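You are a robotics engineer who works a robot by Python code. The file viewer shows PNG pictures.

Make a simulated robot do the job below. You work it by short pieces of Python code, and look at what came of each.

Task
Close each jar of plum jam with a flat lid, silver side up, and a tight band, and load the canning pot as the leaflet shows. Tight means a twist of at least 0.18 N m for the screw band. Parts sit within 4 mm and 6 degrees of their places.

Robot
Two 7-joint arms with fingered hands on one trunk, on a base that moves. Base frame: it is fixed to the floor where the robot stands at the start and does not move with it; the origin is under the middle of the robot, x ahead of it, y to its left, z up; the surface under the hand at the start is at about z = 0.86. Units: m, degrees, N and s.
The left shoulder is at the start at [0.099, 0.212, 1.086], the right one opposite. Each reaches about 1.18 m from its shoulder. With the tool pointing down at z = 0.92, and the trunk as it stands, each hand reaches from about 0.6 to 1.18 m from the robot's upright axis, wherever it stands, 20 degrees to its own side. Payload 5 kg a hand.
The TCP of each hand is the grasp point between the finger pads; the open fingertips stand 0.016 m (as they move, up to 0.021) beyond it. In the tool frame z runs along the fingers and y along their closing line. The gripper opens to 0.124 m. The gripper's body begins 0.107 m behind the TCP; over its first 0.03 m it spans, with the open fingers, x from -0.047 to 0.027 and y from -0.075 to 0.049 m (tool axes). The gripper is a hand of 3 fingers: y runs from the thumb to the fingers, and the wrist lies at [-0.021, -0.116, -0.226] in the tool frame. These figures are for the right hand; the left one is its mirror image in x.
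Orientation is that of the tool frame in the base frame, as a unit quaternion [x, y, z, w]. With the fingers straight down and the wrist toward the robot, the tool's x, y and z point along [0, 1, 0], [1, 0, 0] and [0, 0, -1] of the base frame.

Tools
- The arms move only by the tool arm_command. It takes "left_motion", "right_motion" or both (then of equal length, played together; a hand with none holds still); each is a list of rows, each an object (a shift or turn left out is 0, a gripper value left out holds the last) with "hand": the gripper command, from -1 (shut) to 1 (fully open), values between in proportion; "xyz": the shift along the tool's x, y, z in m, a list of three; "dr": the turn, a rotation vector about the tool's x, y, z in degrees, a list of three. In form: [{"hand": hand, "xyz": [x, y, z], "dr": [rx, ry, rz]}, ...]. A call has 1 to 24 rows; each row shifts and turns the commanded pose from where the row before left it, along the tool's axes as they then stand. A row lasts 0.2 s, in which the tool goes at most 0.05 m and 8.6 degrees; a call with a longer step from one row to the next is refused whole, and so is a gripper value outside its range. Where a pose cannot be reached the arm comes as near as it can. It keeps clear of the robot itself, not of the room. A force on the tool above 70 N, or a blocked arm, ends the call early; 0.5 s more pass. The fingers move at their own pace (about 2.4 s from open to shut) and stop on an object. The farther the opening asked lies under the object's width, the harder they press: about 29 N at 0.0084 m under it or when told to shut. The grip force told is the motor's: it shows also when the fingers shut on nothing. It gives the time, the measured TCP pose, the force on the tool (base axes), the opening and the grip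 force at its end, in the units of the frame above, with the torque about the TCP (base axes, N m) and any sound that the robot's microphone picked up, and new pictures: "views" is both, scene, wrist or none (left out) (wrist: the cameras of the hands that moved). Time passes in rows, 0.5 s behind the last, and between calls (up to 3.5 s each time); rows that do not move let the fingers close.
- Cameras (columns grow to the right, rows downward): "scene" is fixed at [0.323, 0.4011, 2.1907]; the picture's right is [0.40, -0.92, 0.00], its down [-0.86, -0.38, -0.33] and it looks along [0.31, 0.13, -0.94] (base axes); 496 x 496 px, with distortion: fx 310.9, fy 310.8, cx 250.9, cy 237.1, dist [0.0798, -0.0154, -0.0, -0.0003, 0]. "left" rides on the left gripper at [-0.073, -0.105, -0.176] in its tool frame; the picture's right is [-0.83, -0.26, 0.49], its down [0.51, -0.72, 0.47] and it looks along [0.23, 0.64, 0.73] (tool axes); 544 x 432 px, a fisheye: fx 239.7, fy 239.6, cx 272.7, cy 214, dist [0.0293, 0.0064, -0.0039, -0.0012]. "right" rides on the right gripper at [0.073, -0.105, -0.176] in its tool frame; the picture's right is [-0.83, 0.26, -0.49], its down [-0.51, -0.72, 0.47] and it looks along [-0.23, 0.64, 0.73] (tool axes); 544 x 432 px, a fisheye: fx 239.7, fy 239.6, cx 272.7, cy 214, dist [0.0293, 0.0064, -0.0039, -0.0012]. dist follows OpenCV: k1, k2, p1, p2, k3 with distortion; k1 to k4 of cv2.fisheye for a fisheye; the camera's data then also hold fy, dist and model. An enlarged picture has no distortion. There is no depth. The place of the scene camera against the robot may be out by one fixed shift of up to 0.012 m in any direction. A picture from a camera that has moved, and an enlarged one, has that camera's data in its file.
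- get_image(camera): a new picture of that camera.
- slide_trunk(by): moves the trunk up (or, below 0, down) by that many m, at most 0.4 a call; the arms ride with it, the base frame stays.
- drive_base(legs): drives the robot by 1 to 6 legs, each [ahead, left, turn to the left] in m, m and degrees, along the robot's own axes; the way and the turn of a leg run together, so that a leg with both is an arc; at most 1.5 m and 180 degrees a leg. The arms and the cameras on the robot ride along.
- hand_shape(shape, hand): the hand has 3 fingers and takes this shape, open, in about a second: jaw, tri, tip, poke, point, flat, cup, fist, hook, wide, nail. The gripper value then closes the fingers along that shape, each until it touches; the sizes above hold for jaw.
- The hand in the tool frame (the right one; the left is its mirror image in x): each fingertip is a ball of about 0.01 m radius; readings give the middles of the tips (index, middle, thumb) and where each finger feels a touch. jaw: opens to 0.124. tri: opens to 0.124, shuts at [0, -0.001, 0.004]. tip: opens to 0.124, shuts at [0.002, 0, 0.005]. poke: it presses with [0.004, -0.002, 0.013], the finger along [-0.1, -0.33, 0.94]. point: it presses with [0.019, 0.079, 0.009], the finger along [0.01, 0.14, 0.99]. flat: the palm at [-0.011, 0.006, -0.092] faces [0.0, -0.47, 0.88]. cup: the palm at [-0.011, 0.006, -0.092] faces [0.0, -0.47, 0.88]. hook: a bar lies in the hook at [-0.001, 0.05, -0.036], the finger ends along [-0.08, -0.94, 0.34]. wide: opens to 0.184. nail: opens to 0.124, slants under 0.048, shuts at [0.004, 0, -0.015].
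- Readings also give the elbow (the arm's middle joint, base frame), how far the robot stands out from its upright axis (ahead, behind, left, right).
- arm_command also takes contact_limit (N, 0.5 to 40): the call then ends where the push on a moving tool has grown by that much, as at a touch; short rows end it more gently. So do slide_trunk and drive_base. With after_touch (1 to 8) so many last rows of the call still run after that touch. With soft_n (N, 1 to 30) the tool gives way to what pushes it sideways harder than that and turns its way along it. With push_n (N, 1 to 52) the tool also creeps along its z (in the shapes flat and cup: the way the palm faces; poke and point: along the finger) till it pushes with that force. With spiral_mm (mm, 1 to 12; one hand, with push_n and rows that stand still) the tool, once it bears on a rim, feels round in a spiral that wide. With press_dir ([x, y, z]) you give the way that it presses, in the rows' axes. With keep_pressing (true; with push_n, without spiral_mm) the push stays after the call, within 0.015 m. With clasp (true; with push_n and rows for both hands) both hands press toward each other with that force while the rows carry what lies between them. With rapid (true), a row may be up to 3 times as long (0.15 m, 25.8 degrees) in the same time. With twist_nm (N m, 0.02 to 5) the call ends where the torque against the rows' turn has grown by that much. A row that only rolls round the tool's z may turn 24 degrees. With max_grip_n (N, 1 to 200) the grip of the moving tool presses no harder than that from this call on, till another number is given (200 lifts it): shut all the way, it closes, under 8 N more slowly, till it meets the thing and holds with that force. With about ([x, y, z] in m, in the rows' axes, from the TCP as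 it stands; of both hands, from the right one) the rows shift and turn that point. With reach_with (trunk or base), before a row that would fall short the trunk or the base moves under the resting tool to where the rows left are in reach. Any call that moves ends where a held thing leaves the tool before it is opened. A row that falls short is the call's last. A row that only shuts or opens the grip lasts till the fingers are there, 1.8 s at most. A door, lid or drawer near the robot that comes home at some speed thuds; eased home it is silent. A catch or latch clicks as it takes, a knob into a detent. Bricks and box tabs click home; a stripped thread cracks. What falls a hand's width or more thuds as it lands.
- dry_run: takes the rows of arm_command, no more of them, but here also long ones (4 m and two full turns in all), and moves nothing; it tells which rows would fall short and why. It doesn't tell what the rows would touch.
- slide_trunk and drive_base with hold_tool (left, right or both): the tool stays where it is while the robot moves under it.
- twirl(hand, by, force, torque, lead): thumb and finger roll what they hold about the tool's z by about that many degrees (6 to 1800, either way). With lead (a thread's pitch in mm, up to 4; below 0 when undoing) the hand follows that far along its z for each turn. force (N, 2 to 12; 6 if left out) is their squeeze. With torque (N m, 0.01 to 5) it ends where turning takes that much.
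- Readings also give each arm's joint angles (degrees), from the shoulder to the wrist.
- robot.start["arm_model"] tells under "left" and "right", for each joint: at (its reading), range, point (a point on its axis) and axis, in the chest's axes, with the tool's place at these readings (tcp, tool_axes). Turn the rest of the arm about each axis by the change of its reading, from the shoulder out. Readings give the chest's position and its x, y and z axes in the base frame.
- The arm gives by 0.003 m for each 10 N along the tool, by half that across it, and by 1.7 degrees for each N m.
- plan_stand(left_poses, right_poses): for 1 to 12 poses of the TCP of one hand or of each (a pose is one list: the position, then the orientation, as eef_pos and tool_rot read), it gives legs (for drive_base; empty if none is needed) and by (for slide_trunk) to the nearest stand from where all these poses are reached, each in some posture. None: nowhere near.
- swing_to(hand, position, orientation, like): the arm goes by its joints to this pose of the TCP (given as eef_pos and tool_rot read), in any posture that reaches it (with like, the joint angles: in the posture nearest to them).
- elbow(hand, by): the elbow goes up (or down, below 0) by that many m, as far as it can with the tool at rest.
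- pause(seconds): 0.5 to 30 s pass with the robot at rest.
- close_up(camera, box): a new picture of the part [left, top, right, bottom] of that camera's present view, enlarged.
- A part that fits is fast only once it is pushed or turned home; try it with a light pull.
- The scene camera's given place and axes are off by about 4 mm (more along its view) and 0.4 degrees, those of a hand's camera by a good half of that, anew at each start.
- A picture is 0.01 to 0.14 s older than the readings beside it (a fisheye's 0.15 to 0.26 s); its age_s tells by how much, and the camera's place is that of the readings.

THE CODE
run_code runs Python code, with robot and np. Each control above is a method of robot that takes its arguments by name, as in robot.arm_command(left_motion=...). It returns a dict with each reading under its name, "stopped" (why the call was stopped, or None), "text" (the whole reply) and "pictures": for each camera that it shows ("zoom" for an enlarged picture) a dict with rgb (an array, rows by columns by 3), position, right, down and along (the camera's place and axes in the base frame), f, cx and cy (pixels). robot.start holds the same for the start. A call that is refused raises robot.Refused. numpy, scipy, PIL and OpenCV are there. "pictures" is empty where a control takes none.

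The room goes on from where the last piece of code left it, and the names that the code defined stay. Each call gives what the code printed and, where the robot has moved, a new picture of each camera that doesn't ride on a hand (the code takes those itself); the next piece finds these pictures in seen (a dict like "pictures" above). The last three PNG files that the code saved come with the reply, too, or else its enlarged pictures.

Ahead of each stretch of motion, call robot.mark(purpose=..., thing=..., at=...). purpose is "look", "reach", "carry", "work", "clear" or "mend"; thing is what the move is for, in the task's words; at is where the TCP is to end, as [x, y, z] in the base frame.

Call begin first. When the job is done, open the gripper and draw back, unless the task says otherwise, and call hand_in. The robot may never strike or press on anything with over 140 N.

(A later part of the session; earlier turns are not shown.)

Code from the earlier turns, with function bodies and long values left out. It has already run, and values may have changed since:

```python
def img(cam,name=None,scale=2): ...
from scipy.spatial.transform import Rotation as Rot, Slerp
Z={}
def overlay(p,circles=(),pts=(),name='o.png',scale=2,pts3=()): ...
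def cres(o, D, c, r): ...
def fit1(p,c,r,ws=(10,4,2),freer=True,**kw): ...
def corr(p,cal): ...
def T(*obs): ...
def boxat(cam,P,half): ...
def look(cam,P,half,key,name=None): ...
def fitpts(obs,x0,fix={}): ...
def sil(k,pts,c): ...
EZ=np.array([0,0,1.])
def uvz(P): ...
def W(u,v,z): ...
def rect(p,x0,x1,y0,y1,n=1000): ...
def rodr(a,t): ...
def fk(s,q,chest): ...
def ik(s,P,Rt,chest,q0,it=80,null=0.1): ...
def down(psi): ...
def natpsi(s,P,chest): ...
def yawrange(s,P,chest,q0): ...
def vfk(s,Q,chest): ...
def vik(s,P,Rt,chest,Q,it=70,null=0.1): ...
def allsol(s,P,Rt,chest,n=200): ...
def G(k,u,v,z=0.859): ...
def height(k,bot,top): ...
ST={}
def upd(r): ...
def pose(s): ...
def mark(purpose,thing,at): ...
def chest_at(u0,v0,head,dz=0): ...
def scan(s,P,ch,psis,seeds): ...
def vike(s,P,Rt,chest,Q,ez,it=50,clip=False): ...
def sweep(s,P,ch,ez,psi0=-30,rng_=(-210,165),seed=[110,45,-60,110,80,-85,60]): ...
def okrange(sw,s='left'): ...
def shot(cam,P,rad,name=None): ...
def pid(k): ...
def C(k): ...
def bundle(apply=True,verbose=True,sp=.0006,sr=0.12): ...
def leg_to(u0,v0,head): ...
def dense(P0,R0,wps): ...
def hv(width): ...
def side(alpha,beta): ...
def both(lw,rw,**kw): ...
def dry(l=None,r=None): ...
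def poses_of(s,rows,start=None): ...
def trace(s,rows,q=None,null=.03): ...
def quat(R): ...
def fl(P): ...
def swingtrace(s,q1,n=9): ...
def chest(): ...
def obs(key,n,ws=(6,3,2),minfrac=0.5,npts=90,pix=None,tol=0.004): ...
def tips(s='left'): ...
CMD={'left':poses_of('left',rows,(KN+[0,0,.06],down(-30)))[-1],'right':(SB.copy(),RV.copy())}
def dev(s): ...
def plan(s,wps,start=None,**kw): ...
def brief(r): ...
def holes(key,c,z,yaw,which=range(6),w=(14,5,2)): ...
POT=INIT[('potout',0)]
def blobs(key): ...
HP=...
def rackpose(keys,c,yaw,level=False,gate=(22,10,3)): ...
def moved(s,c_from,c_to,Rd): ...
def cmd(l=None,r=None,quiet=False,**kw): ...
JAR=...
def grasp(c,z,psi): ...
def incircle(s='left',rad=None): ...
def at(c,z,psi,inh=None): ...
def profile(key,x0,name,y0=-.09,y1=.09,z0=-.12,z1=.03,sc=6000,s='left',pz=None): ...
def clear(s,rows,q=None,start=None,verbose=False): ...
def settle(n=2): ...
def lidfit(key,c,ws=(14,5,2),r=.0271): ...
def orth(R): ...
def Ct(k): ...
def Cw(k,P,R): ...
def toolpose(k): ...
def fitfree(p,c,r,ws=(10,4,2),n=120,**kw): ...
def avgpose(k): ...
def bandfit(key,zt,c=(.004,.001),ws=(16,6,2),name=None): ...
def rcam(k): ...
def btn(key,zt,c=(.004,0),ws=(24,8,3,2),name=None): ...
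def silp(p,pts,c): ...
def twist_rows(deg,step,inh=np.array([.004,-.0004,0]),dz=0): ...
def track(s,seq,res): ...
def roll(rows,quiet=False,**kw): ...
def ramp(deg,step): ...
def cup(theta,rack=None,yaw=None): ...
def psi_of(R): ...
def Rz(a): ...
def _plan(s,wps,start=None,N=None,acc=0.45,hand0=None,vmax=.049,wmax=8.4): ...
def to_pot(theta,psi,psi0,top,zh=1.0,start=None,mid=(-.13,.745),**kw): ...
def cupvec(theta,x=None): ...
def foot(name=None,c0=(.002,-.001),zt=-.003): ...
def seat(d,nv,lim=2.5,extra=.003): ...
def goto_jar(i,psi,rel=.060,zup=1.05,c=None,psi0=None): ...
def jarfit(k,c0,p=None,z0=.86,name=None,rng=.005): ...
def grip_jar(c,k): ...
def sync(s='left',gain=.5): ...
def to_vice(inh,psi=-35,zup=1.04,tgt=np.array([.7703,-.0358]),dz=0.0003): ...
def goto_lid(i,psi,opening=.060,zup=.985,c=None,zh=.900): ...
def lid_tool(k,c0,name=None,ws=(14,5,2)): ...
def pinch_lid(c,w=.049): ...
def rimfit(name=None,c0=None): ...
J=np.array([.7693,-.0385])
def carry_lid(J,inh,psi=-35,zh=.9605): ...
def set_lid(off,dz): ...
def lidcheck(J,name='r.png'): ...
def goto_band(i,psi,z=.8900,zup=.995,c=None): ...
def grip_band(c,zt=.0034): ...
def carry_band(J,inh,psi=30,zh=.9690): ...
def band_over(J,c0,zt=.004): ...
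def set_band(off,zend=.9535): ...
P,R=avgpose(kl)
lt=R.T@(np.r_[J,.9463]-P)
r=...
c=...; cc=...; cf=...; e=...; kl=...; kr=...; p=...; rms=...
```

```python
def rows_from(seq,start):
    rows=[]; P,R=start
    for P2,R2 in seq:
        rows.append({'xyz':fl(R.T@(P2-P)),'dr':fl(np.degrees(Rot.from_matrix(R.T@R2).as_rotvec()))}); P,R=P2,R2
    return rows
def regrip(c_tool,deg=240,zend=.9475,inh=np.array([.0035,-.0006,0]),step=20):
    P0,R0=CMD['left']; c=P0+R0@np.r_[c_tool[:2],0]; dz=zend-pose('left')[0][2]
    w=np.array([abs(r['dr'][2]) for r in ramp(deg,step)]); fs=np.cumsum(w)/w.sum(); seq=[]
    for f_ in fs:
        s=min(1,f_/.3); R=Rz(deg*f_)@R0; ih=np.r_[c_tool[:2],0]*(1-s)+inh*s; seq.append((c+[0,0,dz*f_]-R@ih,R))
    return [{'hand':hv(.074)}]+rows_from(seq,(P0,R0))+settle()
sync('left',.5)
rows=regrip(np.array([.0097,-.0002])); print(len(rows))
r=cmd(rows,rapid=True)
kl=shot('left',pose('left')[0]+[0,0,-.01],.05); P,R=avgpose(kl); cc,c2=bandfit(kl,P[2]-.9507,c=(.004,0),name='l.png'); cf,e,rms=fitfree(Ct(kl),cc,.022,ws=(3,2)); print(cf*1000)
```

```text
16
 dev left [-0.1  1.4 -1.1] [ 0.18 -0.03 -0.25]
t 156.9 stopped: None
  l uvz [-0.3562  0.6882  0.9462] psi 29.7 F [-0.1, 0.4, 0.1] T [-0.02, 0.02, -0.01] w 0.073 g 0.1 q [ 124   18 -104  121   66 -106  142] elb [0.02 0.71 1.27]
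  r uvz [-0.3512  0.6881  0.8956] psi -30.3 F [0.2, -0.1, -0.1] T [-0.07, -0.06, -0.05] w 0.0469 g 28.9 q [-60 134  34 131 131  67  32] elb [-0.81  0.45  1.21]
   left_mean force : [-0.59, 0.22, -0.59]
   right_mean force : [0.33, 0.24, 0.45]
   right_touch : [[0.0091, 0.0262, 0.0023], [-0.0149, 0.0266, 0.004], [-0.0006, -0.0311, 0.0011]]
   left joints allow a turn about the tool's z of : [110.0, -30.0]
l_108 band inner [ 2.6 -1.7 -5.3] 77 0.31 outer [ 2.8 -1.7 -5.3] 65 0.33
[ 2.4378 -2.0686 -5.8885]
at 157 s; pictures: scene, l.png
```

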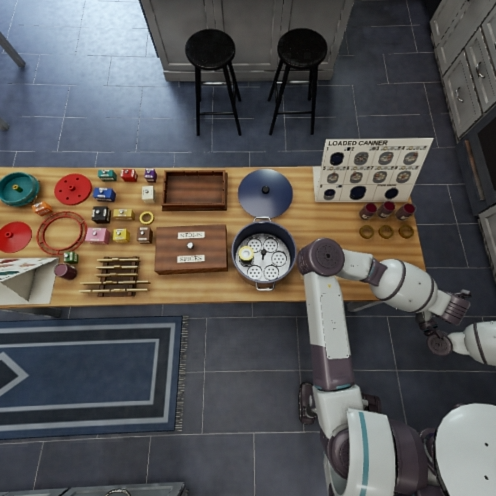

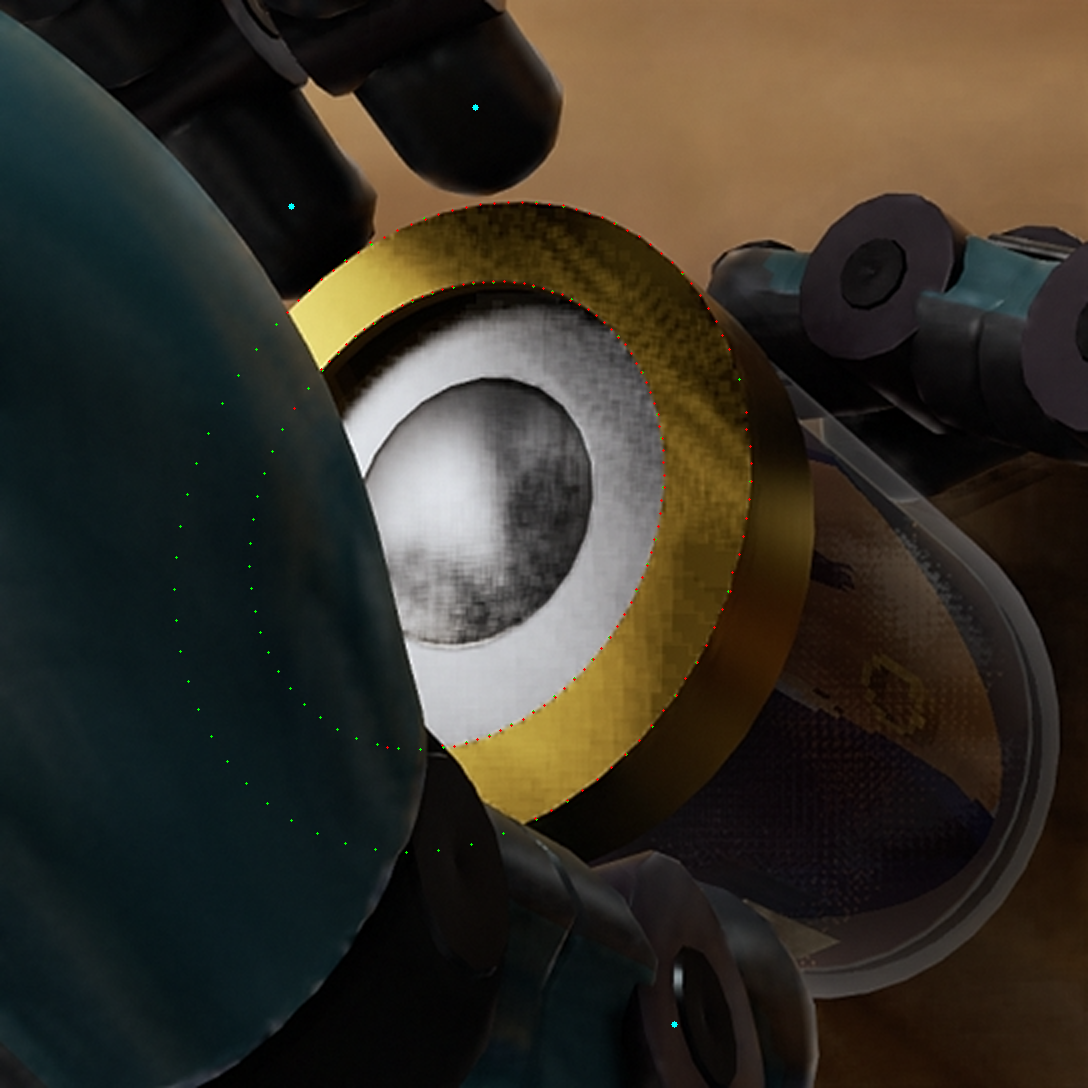

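```python
AB=np.array([.0033,-.0009,0])
r=cmd([{'xyz':[-.0006,-.0008,-.0018],'hand':hv(.046)},{'hand':hv(.046)}],quiet=True)
rows=[{'dr':[0,0,a]} for a in [9]+[18]*10+[12,8,6]+[4]*10]
print(len(rows),sum(r_['dr'][2] for r_ in rows))
r=roll(rows,push_n=3,twist_nm=.33)
def tightcheck(J):
    kr=shot('right',[*J,.945],.045); p=rcam(kr); c,e,rms=fitfree(p,[*J,.9485],.022,ws=(14,5,2)); print('r inner',c,len(e),round(rms,2)); overlay(p,[(c,.022),(c,.0305),(c-[0,0,.014],.0305)],pts=e,name='r.png')
    kl=shot('left',pose('left')[0]+[0,0,-.01],.05); cc,c2=bandfit(kl,pose('left')[0][2]-.948,c=(.003,-.001),name='l.png'); cf,e,rms=fitfree(Ct(kl),cc,.022,ws=(3,2)); print(cf*1000); return cf
top=tightcheck(J)
```

```text
24 255
 dev [0. 1. 0.] [ 0.21 -0.41  0.03]
t 162.1 stopped: stopped in row 18 (left hand): the torque grew by the amount asked; the commanded pose is now the measured one
  l uvz [-0.3511  0.685   0.9464] psi 164.0 F [1.5, 1.7, 0.1] T [0.01, -0.01, 0.29] w 0.0507 g 15.8 q [ 115   20  -94   93  122  -99 -111] elb [0.03 0.71 1.21]
  r uvz [-0.3514  0.6881  0.8955] psi -31.1 F [-1.4, -0.8, -0.6] T [-0.08, -0.06, -0.23] w 0.0465 g 28.4 q [-61 134  34 131 132  68  32] elb [-0.81  0.45  1.21]
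   left_touch : [[-0.0062, 0.0283, 0.0046], [0.012, 0.027, 0.0041], [-0.0007, -0.03, 0.004]]
   right_touch : [[0.0078, 0.0266, 0.0016], [-0.0151, 0.0275, 0.0043], [-0.0003, -0.0307, -0.0003]]
   left joints allow a turn about the tool's z of : [70.0, -260.0]
   stopped in row 18 (left hand) : the torque grew by the amount asked; the commanded pose is now the measured one
r inner [ 0.7664 -0.0432  0.9493] 97 0.53
l_110 band inner [ 3.5 -1.  -1.6] 66 0.34 outer [ 3.7 -0.9 -1.6] 61 0.49
[ 3.6841 -0.6085 -0.916 ]
at 162 s; pictures: scene, r.png, l.png
```

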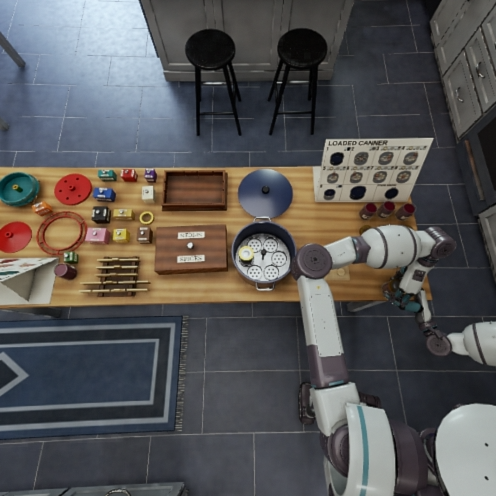

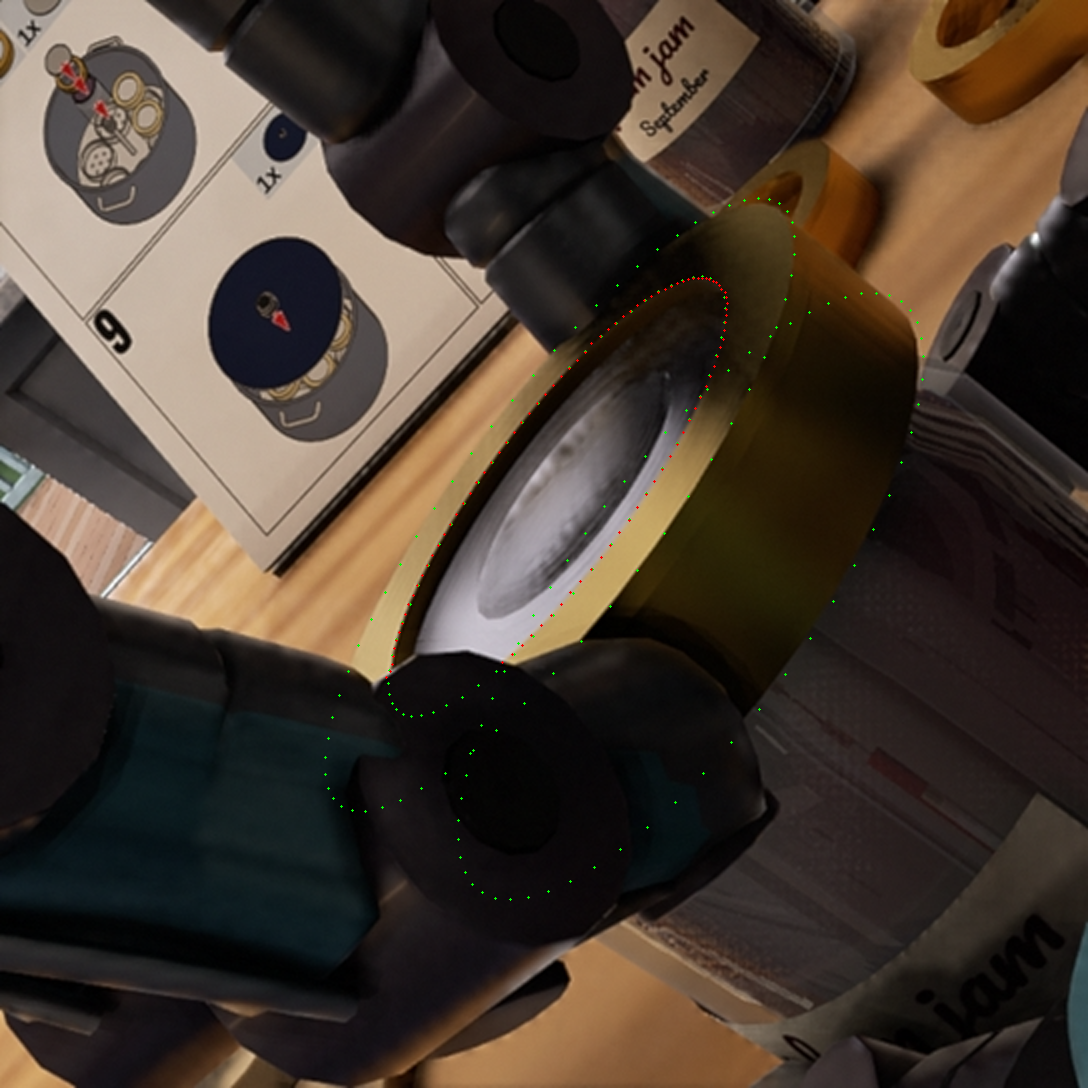

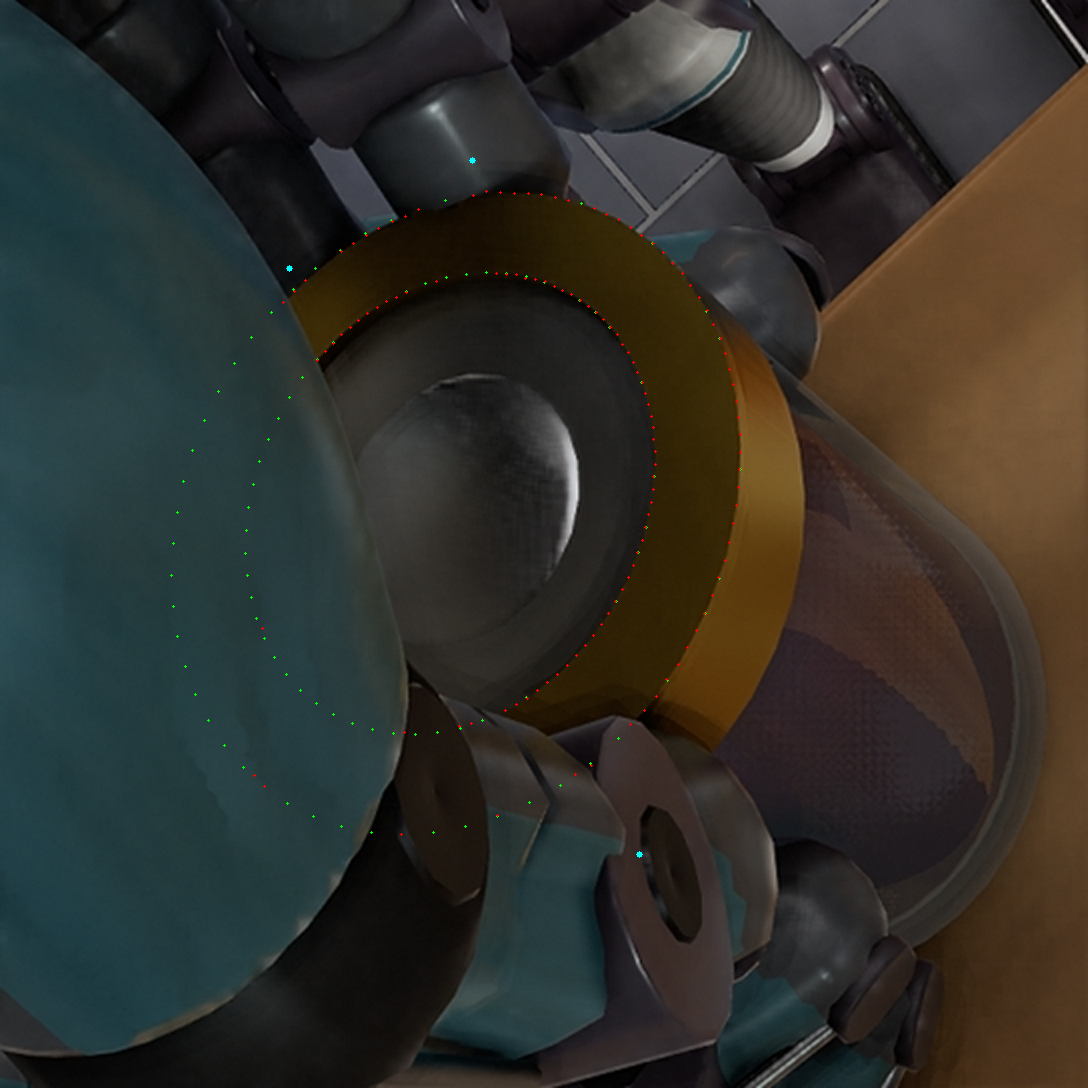

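```python
def after_twist():
    Tl=ST['left_wrist_torque'][2]; Tr=ST['right_wrist_torque'][2]; t=(Tl-Tr)/2
    P,R=pose('left'); F=np.array(ST['left_wrist_force']); CMD['left']=(P,Rz(-1.7*t)@R)
    P,R=pose('right'); CMD['right']=(P,Rz(1.7*t)@R); return t
print(after_twist()); RACK=np.array([.6780,.4927]); RYAW=53.9
top=np.array([.0036,-.0008,-.0012]); P,R=pose('left'); ft=top+.088*(R.T@-EZ); print('foot expected',ft)
rows,Ph=to_pot(150,-108,-196.5,top,zh=1.008,wmax=8.4); clear('left',rows)
for P,R in poses_of('left',rows,CMD['left']): print(uvz(P+R@top).round(3),round(psi_of(R)),end=' | ')
dry(rows)
```

```text
0.26
foot expected [ 0.0031 -0.0008  0.0868]
18 rows: pot clearance 0.154, joint margin 16, err 0.000, end q [111  85 -83  97 126 -88 -87] elb [0.44 0.39 1.23]
[-0.355  0.685  0.964] 166 | [-0.354  0.685  1.002] 171 | [-0.332  0.691  1.044] 179 | [-0.288  0.703  1.062] -175 | [-0.244  0.715  1.077] -168 | [-0.199  0.727  1.092] -162 | [-0.153  0.737  1.104] -156 | [-0.105  0.744  1.112] -149 | [-0.056  0.748  1.115] -143 | [-0.008  0.75   1.115] -137 | [0.041 0.753 1.115] -131 | [0.09  0.755 1.115] -125 | [0.139 0.757 1.115] -119 | [0.187 0.759 1.115] -113 | [0.206 0.759 1.09 ] -110 | [0.206 0.759 1.055] -109 | [0.206 0.759 1.023] -108 | [0.206 0.759 1.008] -108 | 18 rows; ['every row is in reach']
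at 162 s; pictures: scene
```

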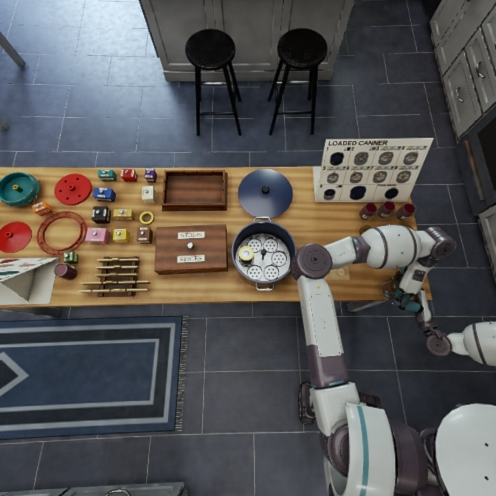

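```python
mark('carry','closed jar of plum jam to its cup in the rack',Ph-[0,0,.046])
L=[{}]+rows+settle(); Rr=[{'hand':hv(.09)}]+settle(len(L)-1)
r=cmd(L,Rr)
cv_,nv,x=cupvec(150); t_,fb=foot('l2.png',c0=ft[:2],zt=top[2]); d=cv_-ft; print(d, 'along',d@nv,'lateral',d-(d@nv)*nv)
img('left','l.png'); ks=shot('scene',[*POT,.95],.18,'s.png')
```

```text
dev left [ 1.6 -1.6 -1.2] [ 0.02 -0.11 -0.02]
 dev right [0.  0.2 0. ] [ 0.05  0.35 -0.06]
t 167.9 stopped: None
  l uvz [0.208  0.7541 1.0056] psi -108.0 F [0.7, 0.0, -3.6] T [0.02, 0.04, 0.02] w 0.0503 g 14.0 q [118  85 -91  97 127 -88 -88] elb [0.44 0.39 1.23]
  r uvz [-0.3514  0.6883  0.8955] psi -30.7 F [0.1, -0.4, 0.5] T [-0.02, 0.02, 0.01] w 0.091 g 0.1 q [-60 134  34 131 131  68  32] elb [-0.81  0.45  1.21]
   left_mean force : [0.14, 0.4, -3.88]
   left_touch : [[-0.0054, 0.028, 0.0039], [0.0111, 0.0294, 0.0052], [0.0003, -0.0285, 0.0045]]
   right_mean force : [0.2, 0.22, 0.07]
   left joints allow a turn about the tool's z of : [100.0, -190.0]
   right joints allow a turn about the tool's z of : [160.0, -360.0]
Traceback (most recent call last):
  File "code123", line 5, in <module>
    cv_,nv,x=cupvec(150); t_,fb=foot('l2.png',c0=ft[:2],zt=top[2]); d=cv_-ft; print(d, 'along',d@nv,'lateral',d-(d@nv)*nv)
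             ~~~~~~^^^^^
  File "code97", line 4, in cupvec
    x=rackpose([kr],[*RACK,.874],RYAW,level=True,gate=(22,8,3)); x=rackpose([kr],x[:3],x[5],level=False,gate=(4,3,3))
  File "code44", line 9, in rackpose
    q=proj(C(k),model(x)); D=np.linalg.norm(B[k][:,None]-q[None],axis=2); j=D.argmin(1); ok=D.min(1)<g; M[k]=(B[k][ok],j[ok])
                                            ~~~~~~~~~~~~^~~~~~~~
ValueError: operands could not be broadcast together with shapes (0,1) (1,42,2)
at 168 s; pictures: scene, 413_zoom.png
```

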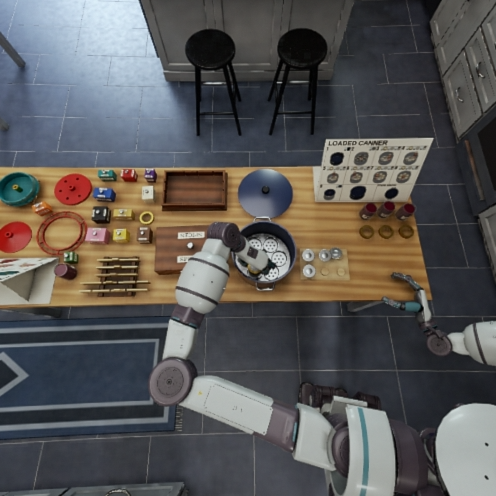

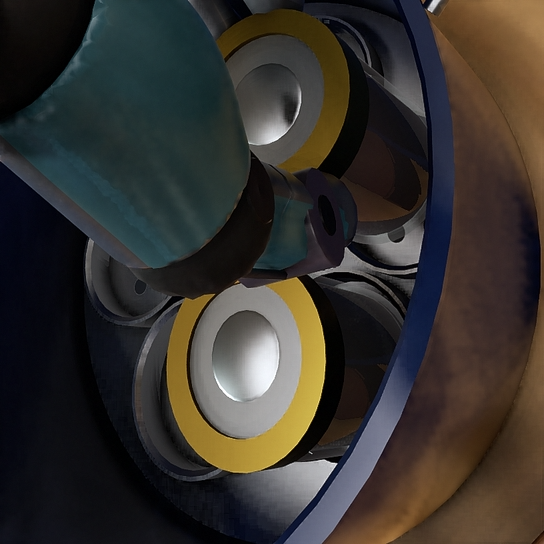

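```python
ks=shot('scene',[*POT,.95],.16,'s.png')
keys=[k for k in Z if k[0]=='s' and int(k.split('_')[1])>78 if k.split('_')[1].isdigit()] if False else [k for k in list(Z)[-45:] if k[0]=='s']
print(keys)
x=rackpose([ks],[*RACK,.8735],RYAW,level=True,gate=(8,5,3))
k0=[k for k in keys if 81<=int(k.split('_')[1])<=84][0]; x0=rackpose([k0],[*RACK,.8735],RYAW,level=True,gate=(8,5,3))
b0,r_,e,rms=fit1(C(k0),[*cup(90),.9618],.0305,ws=(10,4,2),freer=True); print('band0 scene',b0,r_,len(e),rms,'vs cup',(b0[:2]-cup(90,x0[:2],x0[5]))*1000)
kl=shot('left',[*cup(90),.962],.05); P,R=avgpose(kl); p=Cw(kl,P,R)
bl,e,rms=fitfree(p,[*cup(90),.9618],.0305,ws=(16,6,2)); print('band0 left',bl,len(e),rms); bl2,e2,rms=fitfree(p,bl,.022,ws=(6,3,2)); print(bl2,len(e2),rms); overlay(p,[(bl,.0305),(bl2,.022)],pts=np.vstack([e,e2]),name='l.png')
t_,fb=foot('l2.png',c0=ft[:2],zt=top[2])
print('foot world',P+R@ft,'cup',cup(150),cup(150,x[:2],x[5]))
```

```text
['s_73', 's_75', 's_81', 's_83', 's_85', 's_94', 's_112']
['s_112'] rack [0.6771 0.492  0.8735] tilt [-0.  0.] yaw 53.93 n [22] rms 0.22
['s_81'] rack [0.6772 0.492  0.8735] tilt [-0.  0.] yaw 53.91 n [25] rms 0.21
band0 scene [0.6512 0.5575 0.9618] 0.028166584173312227 43 0.4650650146657197 vs cup [2.8491 0.4923]
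band0 left [0.6521 0.5581 0.9599] 95 0.24361743467954017
[0.6515 0.5583 0.9609] 111 0.33655097733160183
l_114 band inner [ 4.6 -0.2 -1.2] 68 0.38 outer [ 4.8 -0.  -1.2] 51 0.39
foot [ 3.1 -0.2 85.8] 57 0.49
foot world [0.6051 0.4999 0.9185] cup [0.6073 0.5003] [0.6064 0.4996]
at 168 s; pictures: s.png, l.png, l2.png
```

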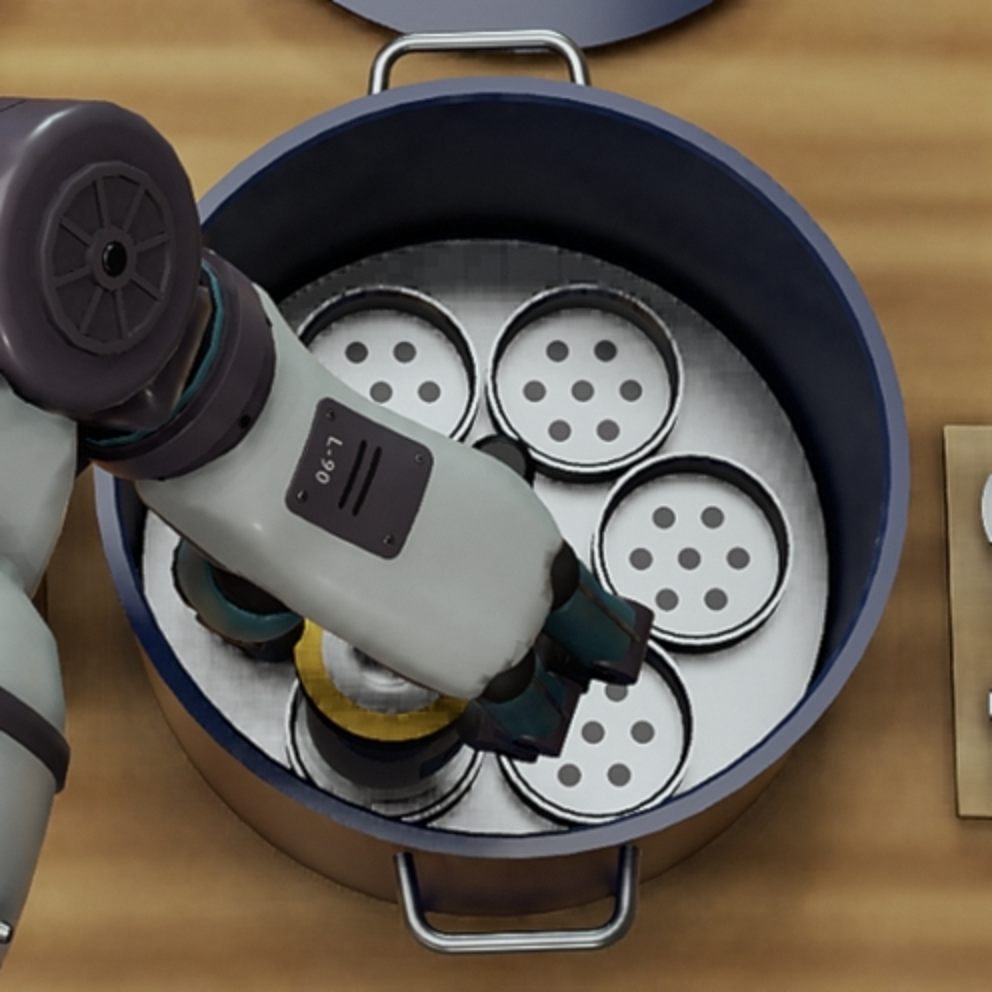

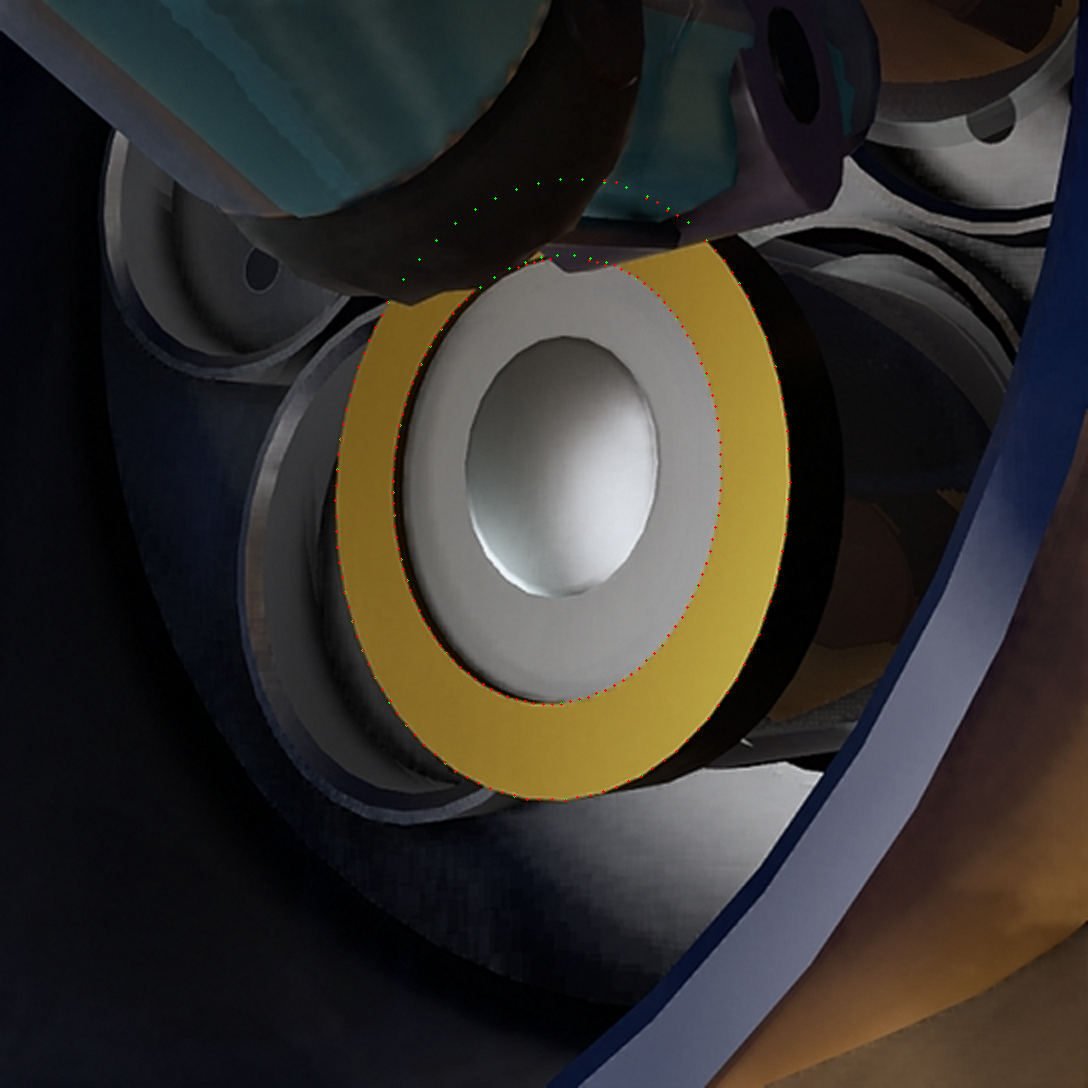

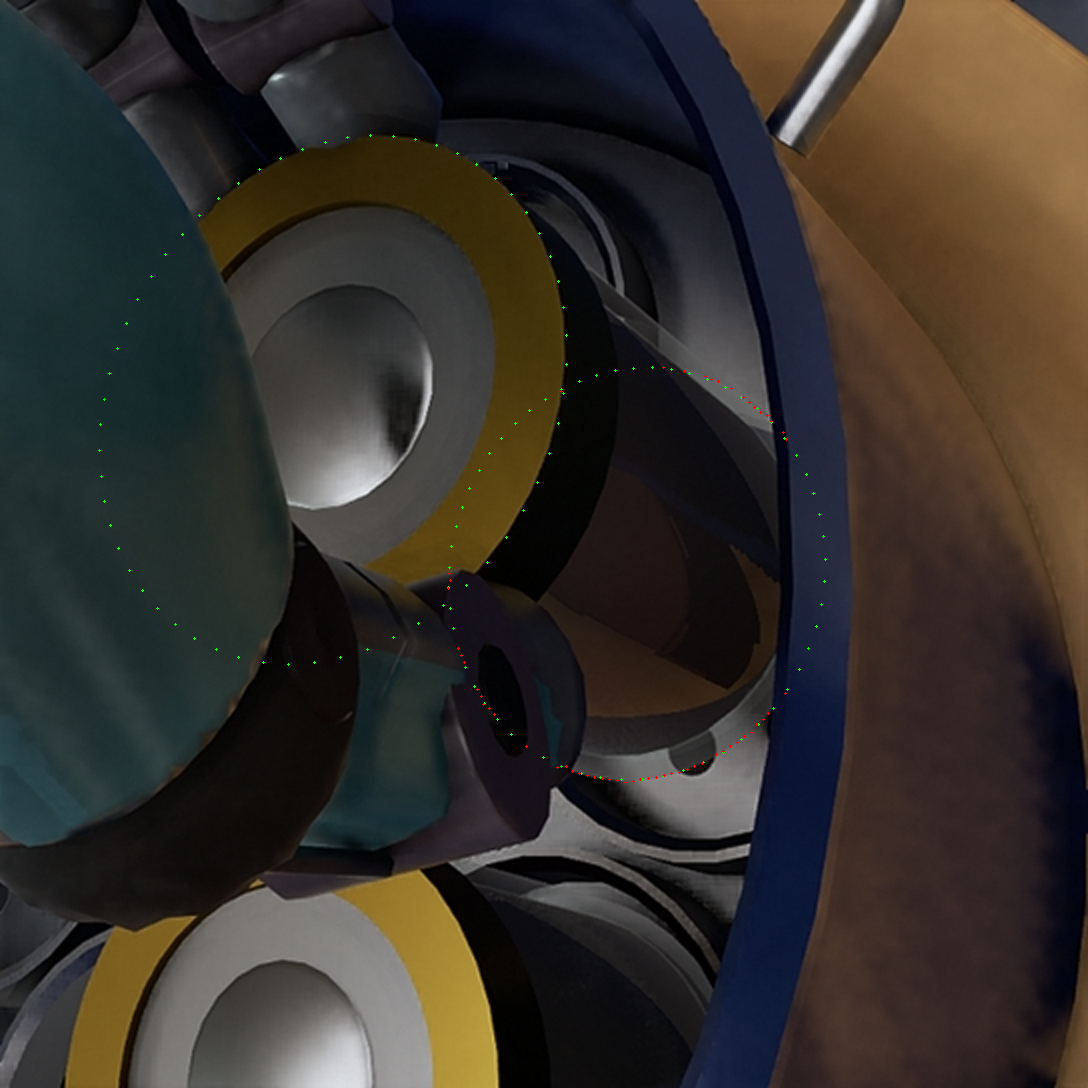

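```python
k0='s_83'; x0=rackpose([k0],[*RACK,.8735],RYAW,level=True,gate=(8,5,3))
b0,r_,e,rms=fit1(C(k0),[*cup(90),.9615],.0305,ws=(10,4,2),freer=True); print('band0 scene',b0,r_,len(e),rms,'vs cup',(b0[:2]-cup(90,x0[:2],x0[5]))*1000)
def rackmodel(x): return HP@Rz(x[5]).T+x[:3]
kc=shot('left',[*cup(150),.88],.06); p=Cw(kc,P,R); xm=np.r_[RACK,.8735,0,0,RYAW]
overlay(p,[(np.r_[cup(t),.889],rr) for t in (90,150,210) for rr in (.031,.0335)],pts3=list(rackmodel(xm)),name='l.png')
```

```text
['s_83'] rack [0.678  0.4927 0.8735] tilt [0. 0.] yaw 53.9 n [0] rms 0.0
Traceback (most recent call last):
  File "code125", line 3, in <module>
    b0,r_,e,rms=fit1(C(k0),[*cup(90),.9615],.0305,ws=(10,4,2),freer=True); print('band0 scene',b0,r_,len(e),rms,'vs cup',(b0[:2]-cup(90,x0[:2],x0[5]))*1000)
                ~~~~^^^^^^^^^^^^^^^^^^^^^^^^^^^^^^^^^^^^^^^^^^^^^^^^^^^^^
  File "code11", line 47, in fit1
    e=snap(p,c,r,w=w,**kw); D=rays(p,e); o=np.array(p['position'])
                              ~~~~^^^^^
  File "code11", line 37, in rays
    d=np.outer((uv[:,0]-p['cx'])/p['f'],p['right'])+np.outer((uv[:,1]-p['cy'])/p['f'],p['down'])+p['along']
                ~~^^^^^
IndexError: too many indices for array: array is 1-dimensional, but 2 were indexed
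at 168 s; pictures: none, as the robot has not moved
```

```python
k0='s_85'; x0=rackpose([k0],[*RACK,.8735],RYAW,level=True,gate=(8,5,3))
b0,r_,e,rms=fit1(C(k0),[*cup(90),.9615],.0305,ws=(10,4,2),freer=True); print('band0 scene',b0,r_,len(e),rms,'vs cup',(b0[:2]-cup(90,x0[:2],x0[5]))*1000)
def rackmodel(x): return HP@Rz(x[5]).T+x[:3]
kc=shot('left',[*cup(150),.88],.06); p=Cw(kc,P,R); xm=np.r_[RACK,.8735,0,0,RYAW]
overlay(p,[(np.r_[cup(t),.889],rr) for t in (90,150,210) for rr in (.031,.0335)],pts3=list(rackmodel(xm)),name='l.png')
```

```text
['s_85'] rack [0.6771 0.492  0.8735] tilt [-0.  0.] yaw 53.92 n [14] rms 0.49
band0 scene [0.6499 0.5571 0.9615] 0.030289785053166207 87 0.20217545325127767 vs cup [1.6888 0.1874]
at 168 s; pictures: l.png
```

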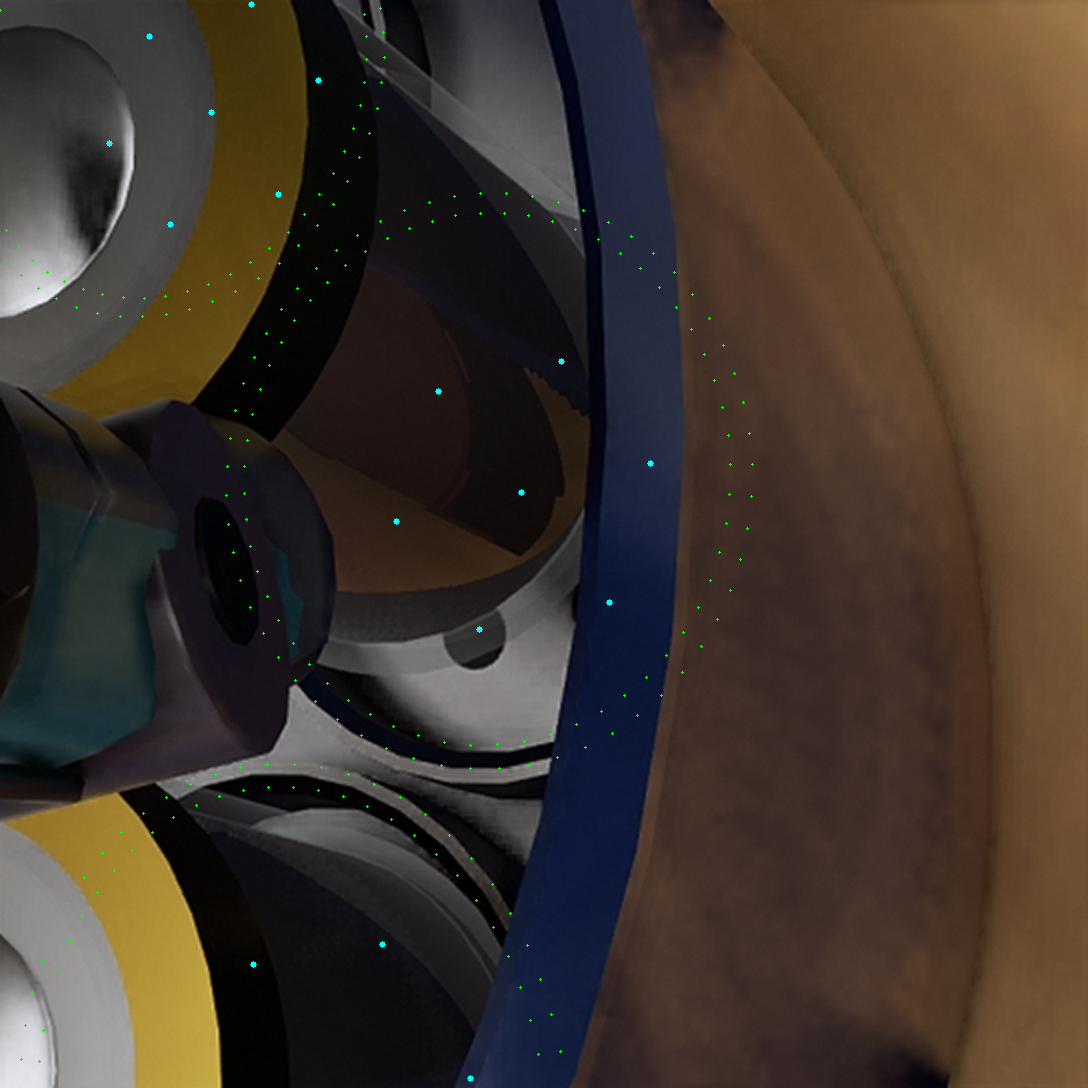

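```python
sync('left',.5); R0=CMD['left'][1]
d=R0.T@np.array([.0026,.0012,.8735-.9185]); nv=R0.T@-EZ
r=seat(d,nv)
img('left','l.png'); ks=shot('scene',[*POT,.95],.16,'s.png'); x=rackpose([ks],[*RACK,.8735],RYAW,level=True,gate=(8,5,3))
```

```text
dev left [ 1.1  0.3 -0. ] [ 0.01 -0.05 -0.13]
t 170.8 stopped: stopped in row 10 (left hand): the force on the tool changed by as much as was asked; the commanded pose now lies on the row's line, as far along as the tool got
  l uvz [0.2083 0.7581 0.9599] psi -108.1 F [-0.5, 0.5, -2.7] T [-0.02, -0.02, -0.02] w 0.0501 g 14.3 q [114  85 -92  96 126 -84 -91] elb [0.44 0.39 1.23]
  r uvz [-0.3512  0.6881  0.8954] psi -30.7 F [-0.2, -0.5, 0.7] T [-0.02, 0.02, -0.02] w 0.091 g 0.0 q [-60 134  34 131 131  68  32] elb [-0.81  0.45  1.21]
   left_touch : [[-0.0066, 0.0283, 0.0051], [0.013, 0.0294, 0.0054], [-0.0001, -0.0291, 0.0036]]
   left joints allow a turn about the tool's z of : [100.0, -230.0]
   stopped in row 10 (left hand) : the force on the tool changed by as much as was asked; the commanded pose now lies on the row's line, as far along as the tool got
sank 0.045700000000000074 of 0.04499999999999998
['s_116'] rack [0.6772 0.4921 0.8735] tilt [-0.  0.] yaw 53.9 n [25] rms 0.34
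at 171 s; pictures: scene, l.png, s.png
```

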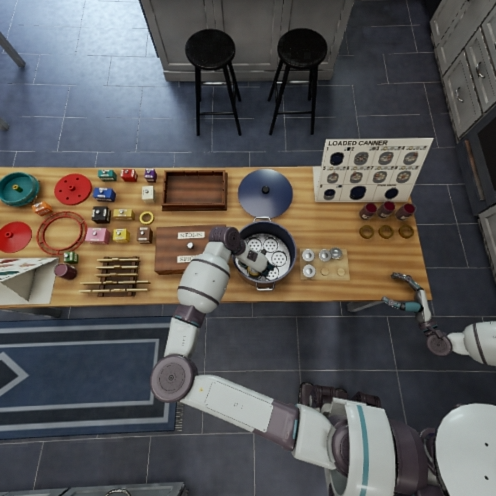

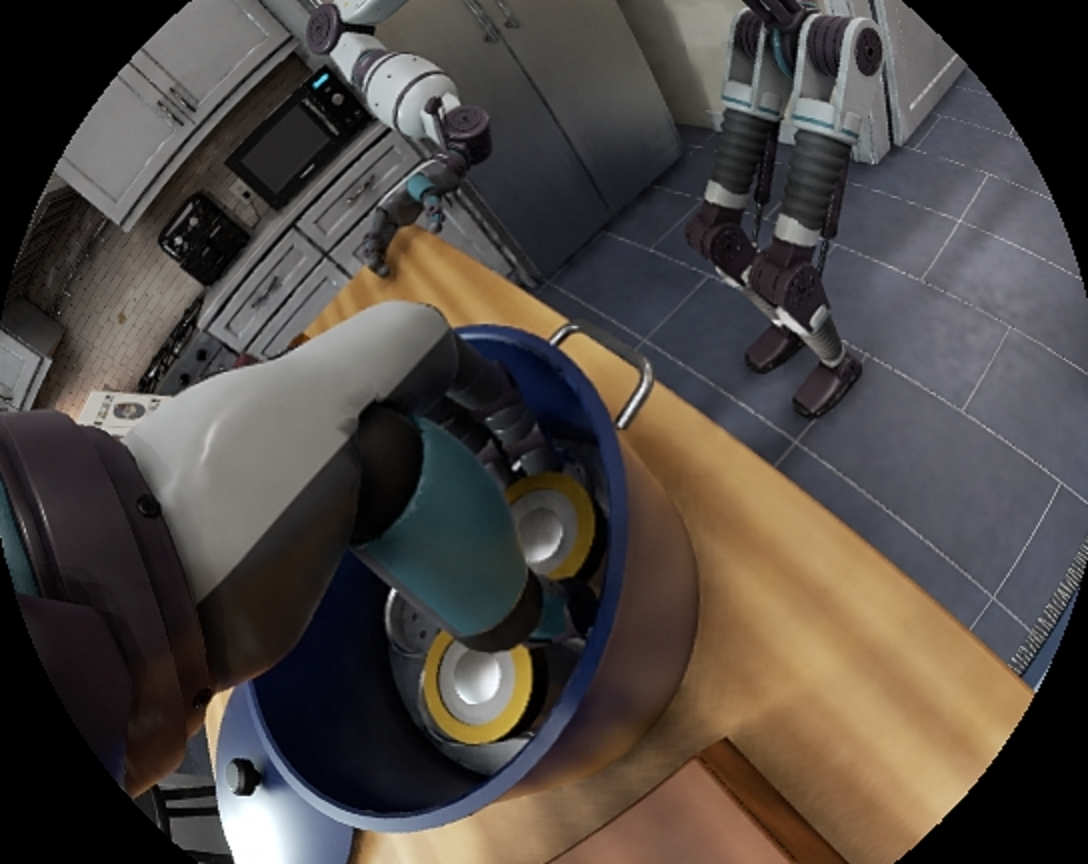

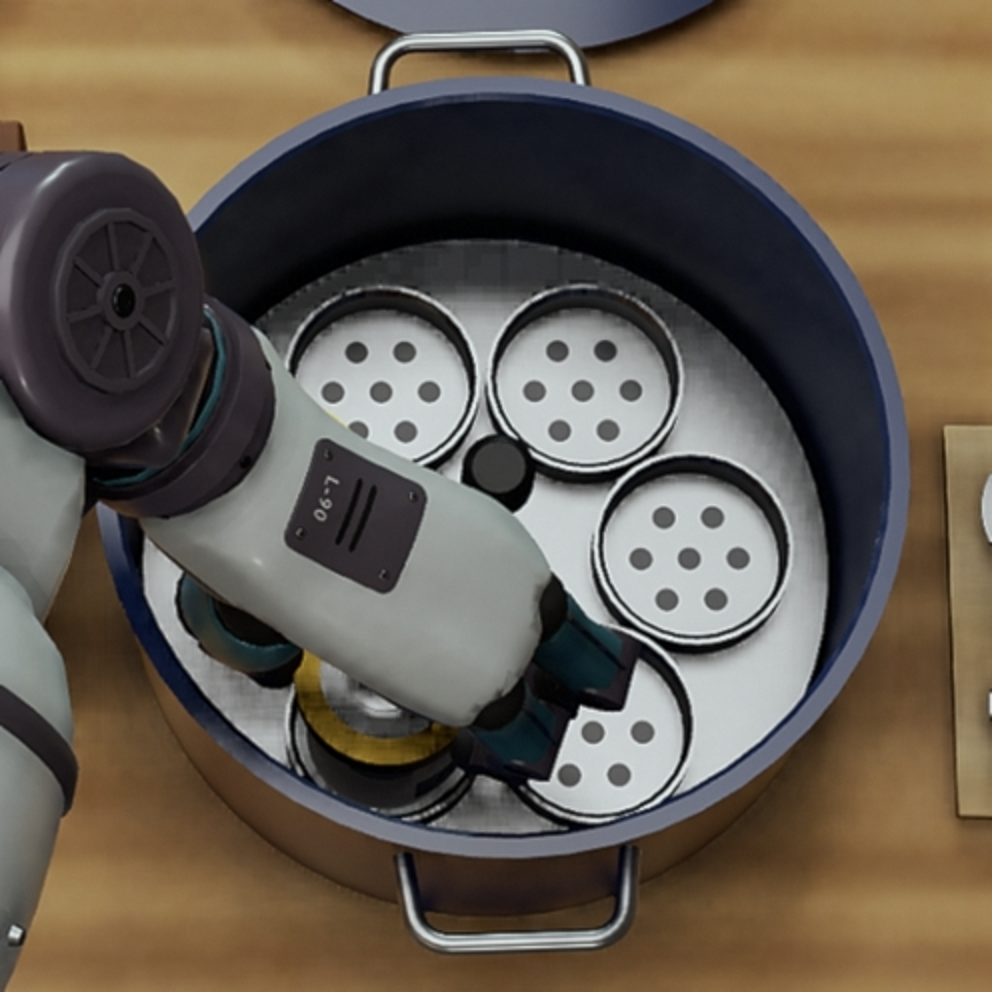

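```python
sync('left',.5)
rows,Pg=goto_jar(2,-10,c=JAR[2]+[.003,.001]); clear('left',rows)
mark('reach','jar of plum jam',Pg)
r=cmd(rows+settle())
kj=shot('left',[*JAR[2],.91],.065); c,s_=jarfit(kj,JAR[2]+[.002,.001],name='l2.png'); P,R=toolpose(kj); print(c,s_,'in tool',(R.T@(np.r_[c,P[2]]-P)*1000).round(1))
ks=shot('scene',[*POT,.95],.16,'s.png')
```

```text
19 rows: pot clearance 0.128, joint margin 23, err 0.000, end q [114  29 -89  84  55 -68  61] elb [0.11 0.69 1.2 ]
 dev left [ 1.7  0.9 -2.8] [-0.1   0.05  0.4 ]
t 175.9 stopped: None
  l uvz [-0.308   1.0291  0.9622] psi -9.6 F [-0.1, -0.1, 0.9] T [-0.03, -0.02, -0.01] w 0.0784 g 0.2 q [ 120   29 -100   84   60  -63   65] elb [0.11 0.7  1.25]
  r uvz [-0.3514  0.6879  0.8958] psi -30.7 F [-0.3, -0.3, 0.1] T [0.03, 0.03, 0.03] w 0.091 g 0.1 q [-61 134  34 131 131  68  32] elb [-0.81  0.45  1.21]
   left_mean force : [0.12, 0.12, -0.43]
   right_mean force : [0.11, -0.56, 0.09]
   left joints allow a turn about the tool's z of : [120.0, -120.0]
[1.0621 0.1434] 2.5514148701913135 in tool [ 3.3 -2.4  0. ]
at 176 s; pictures: scene, l2.png, s.png
```

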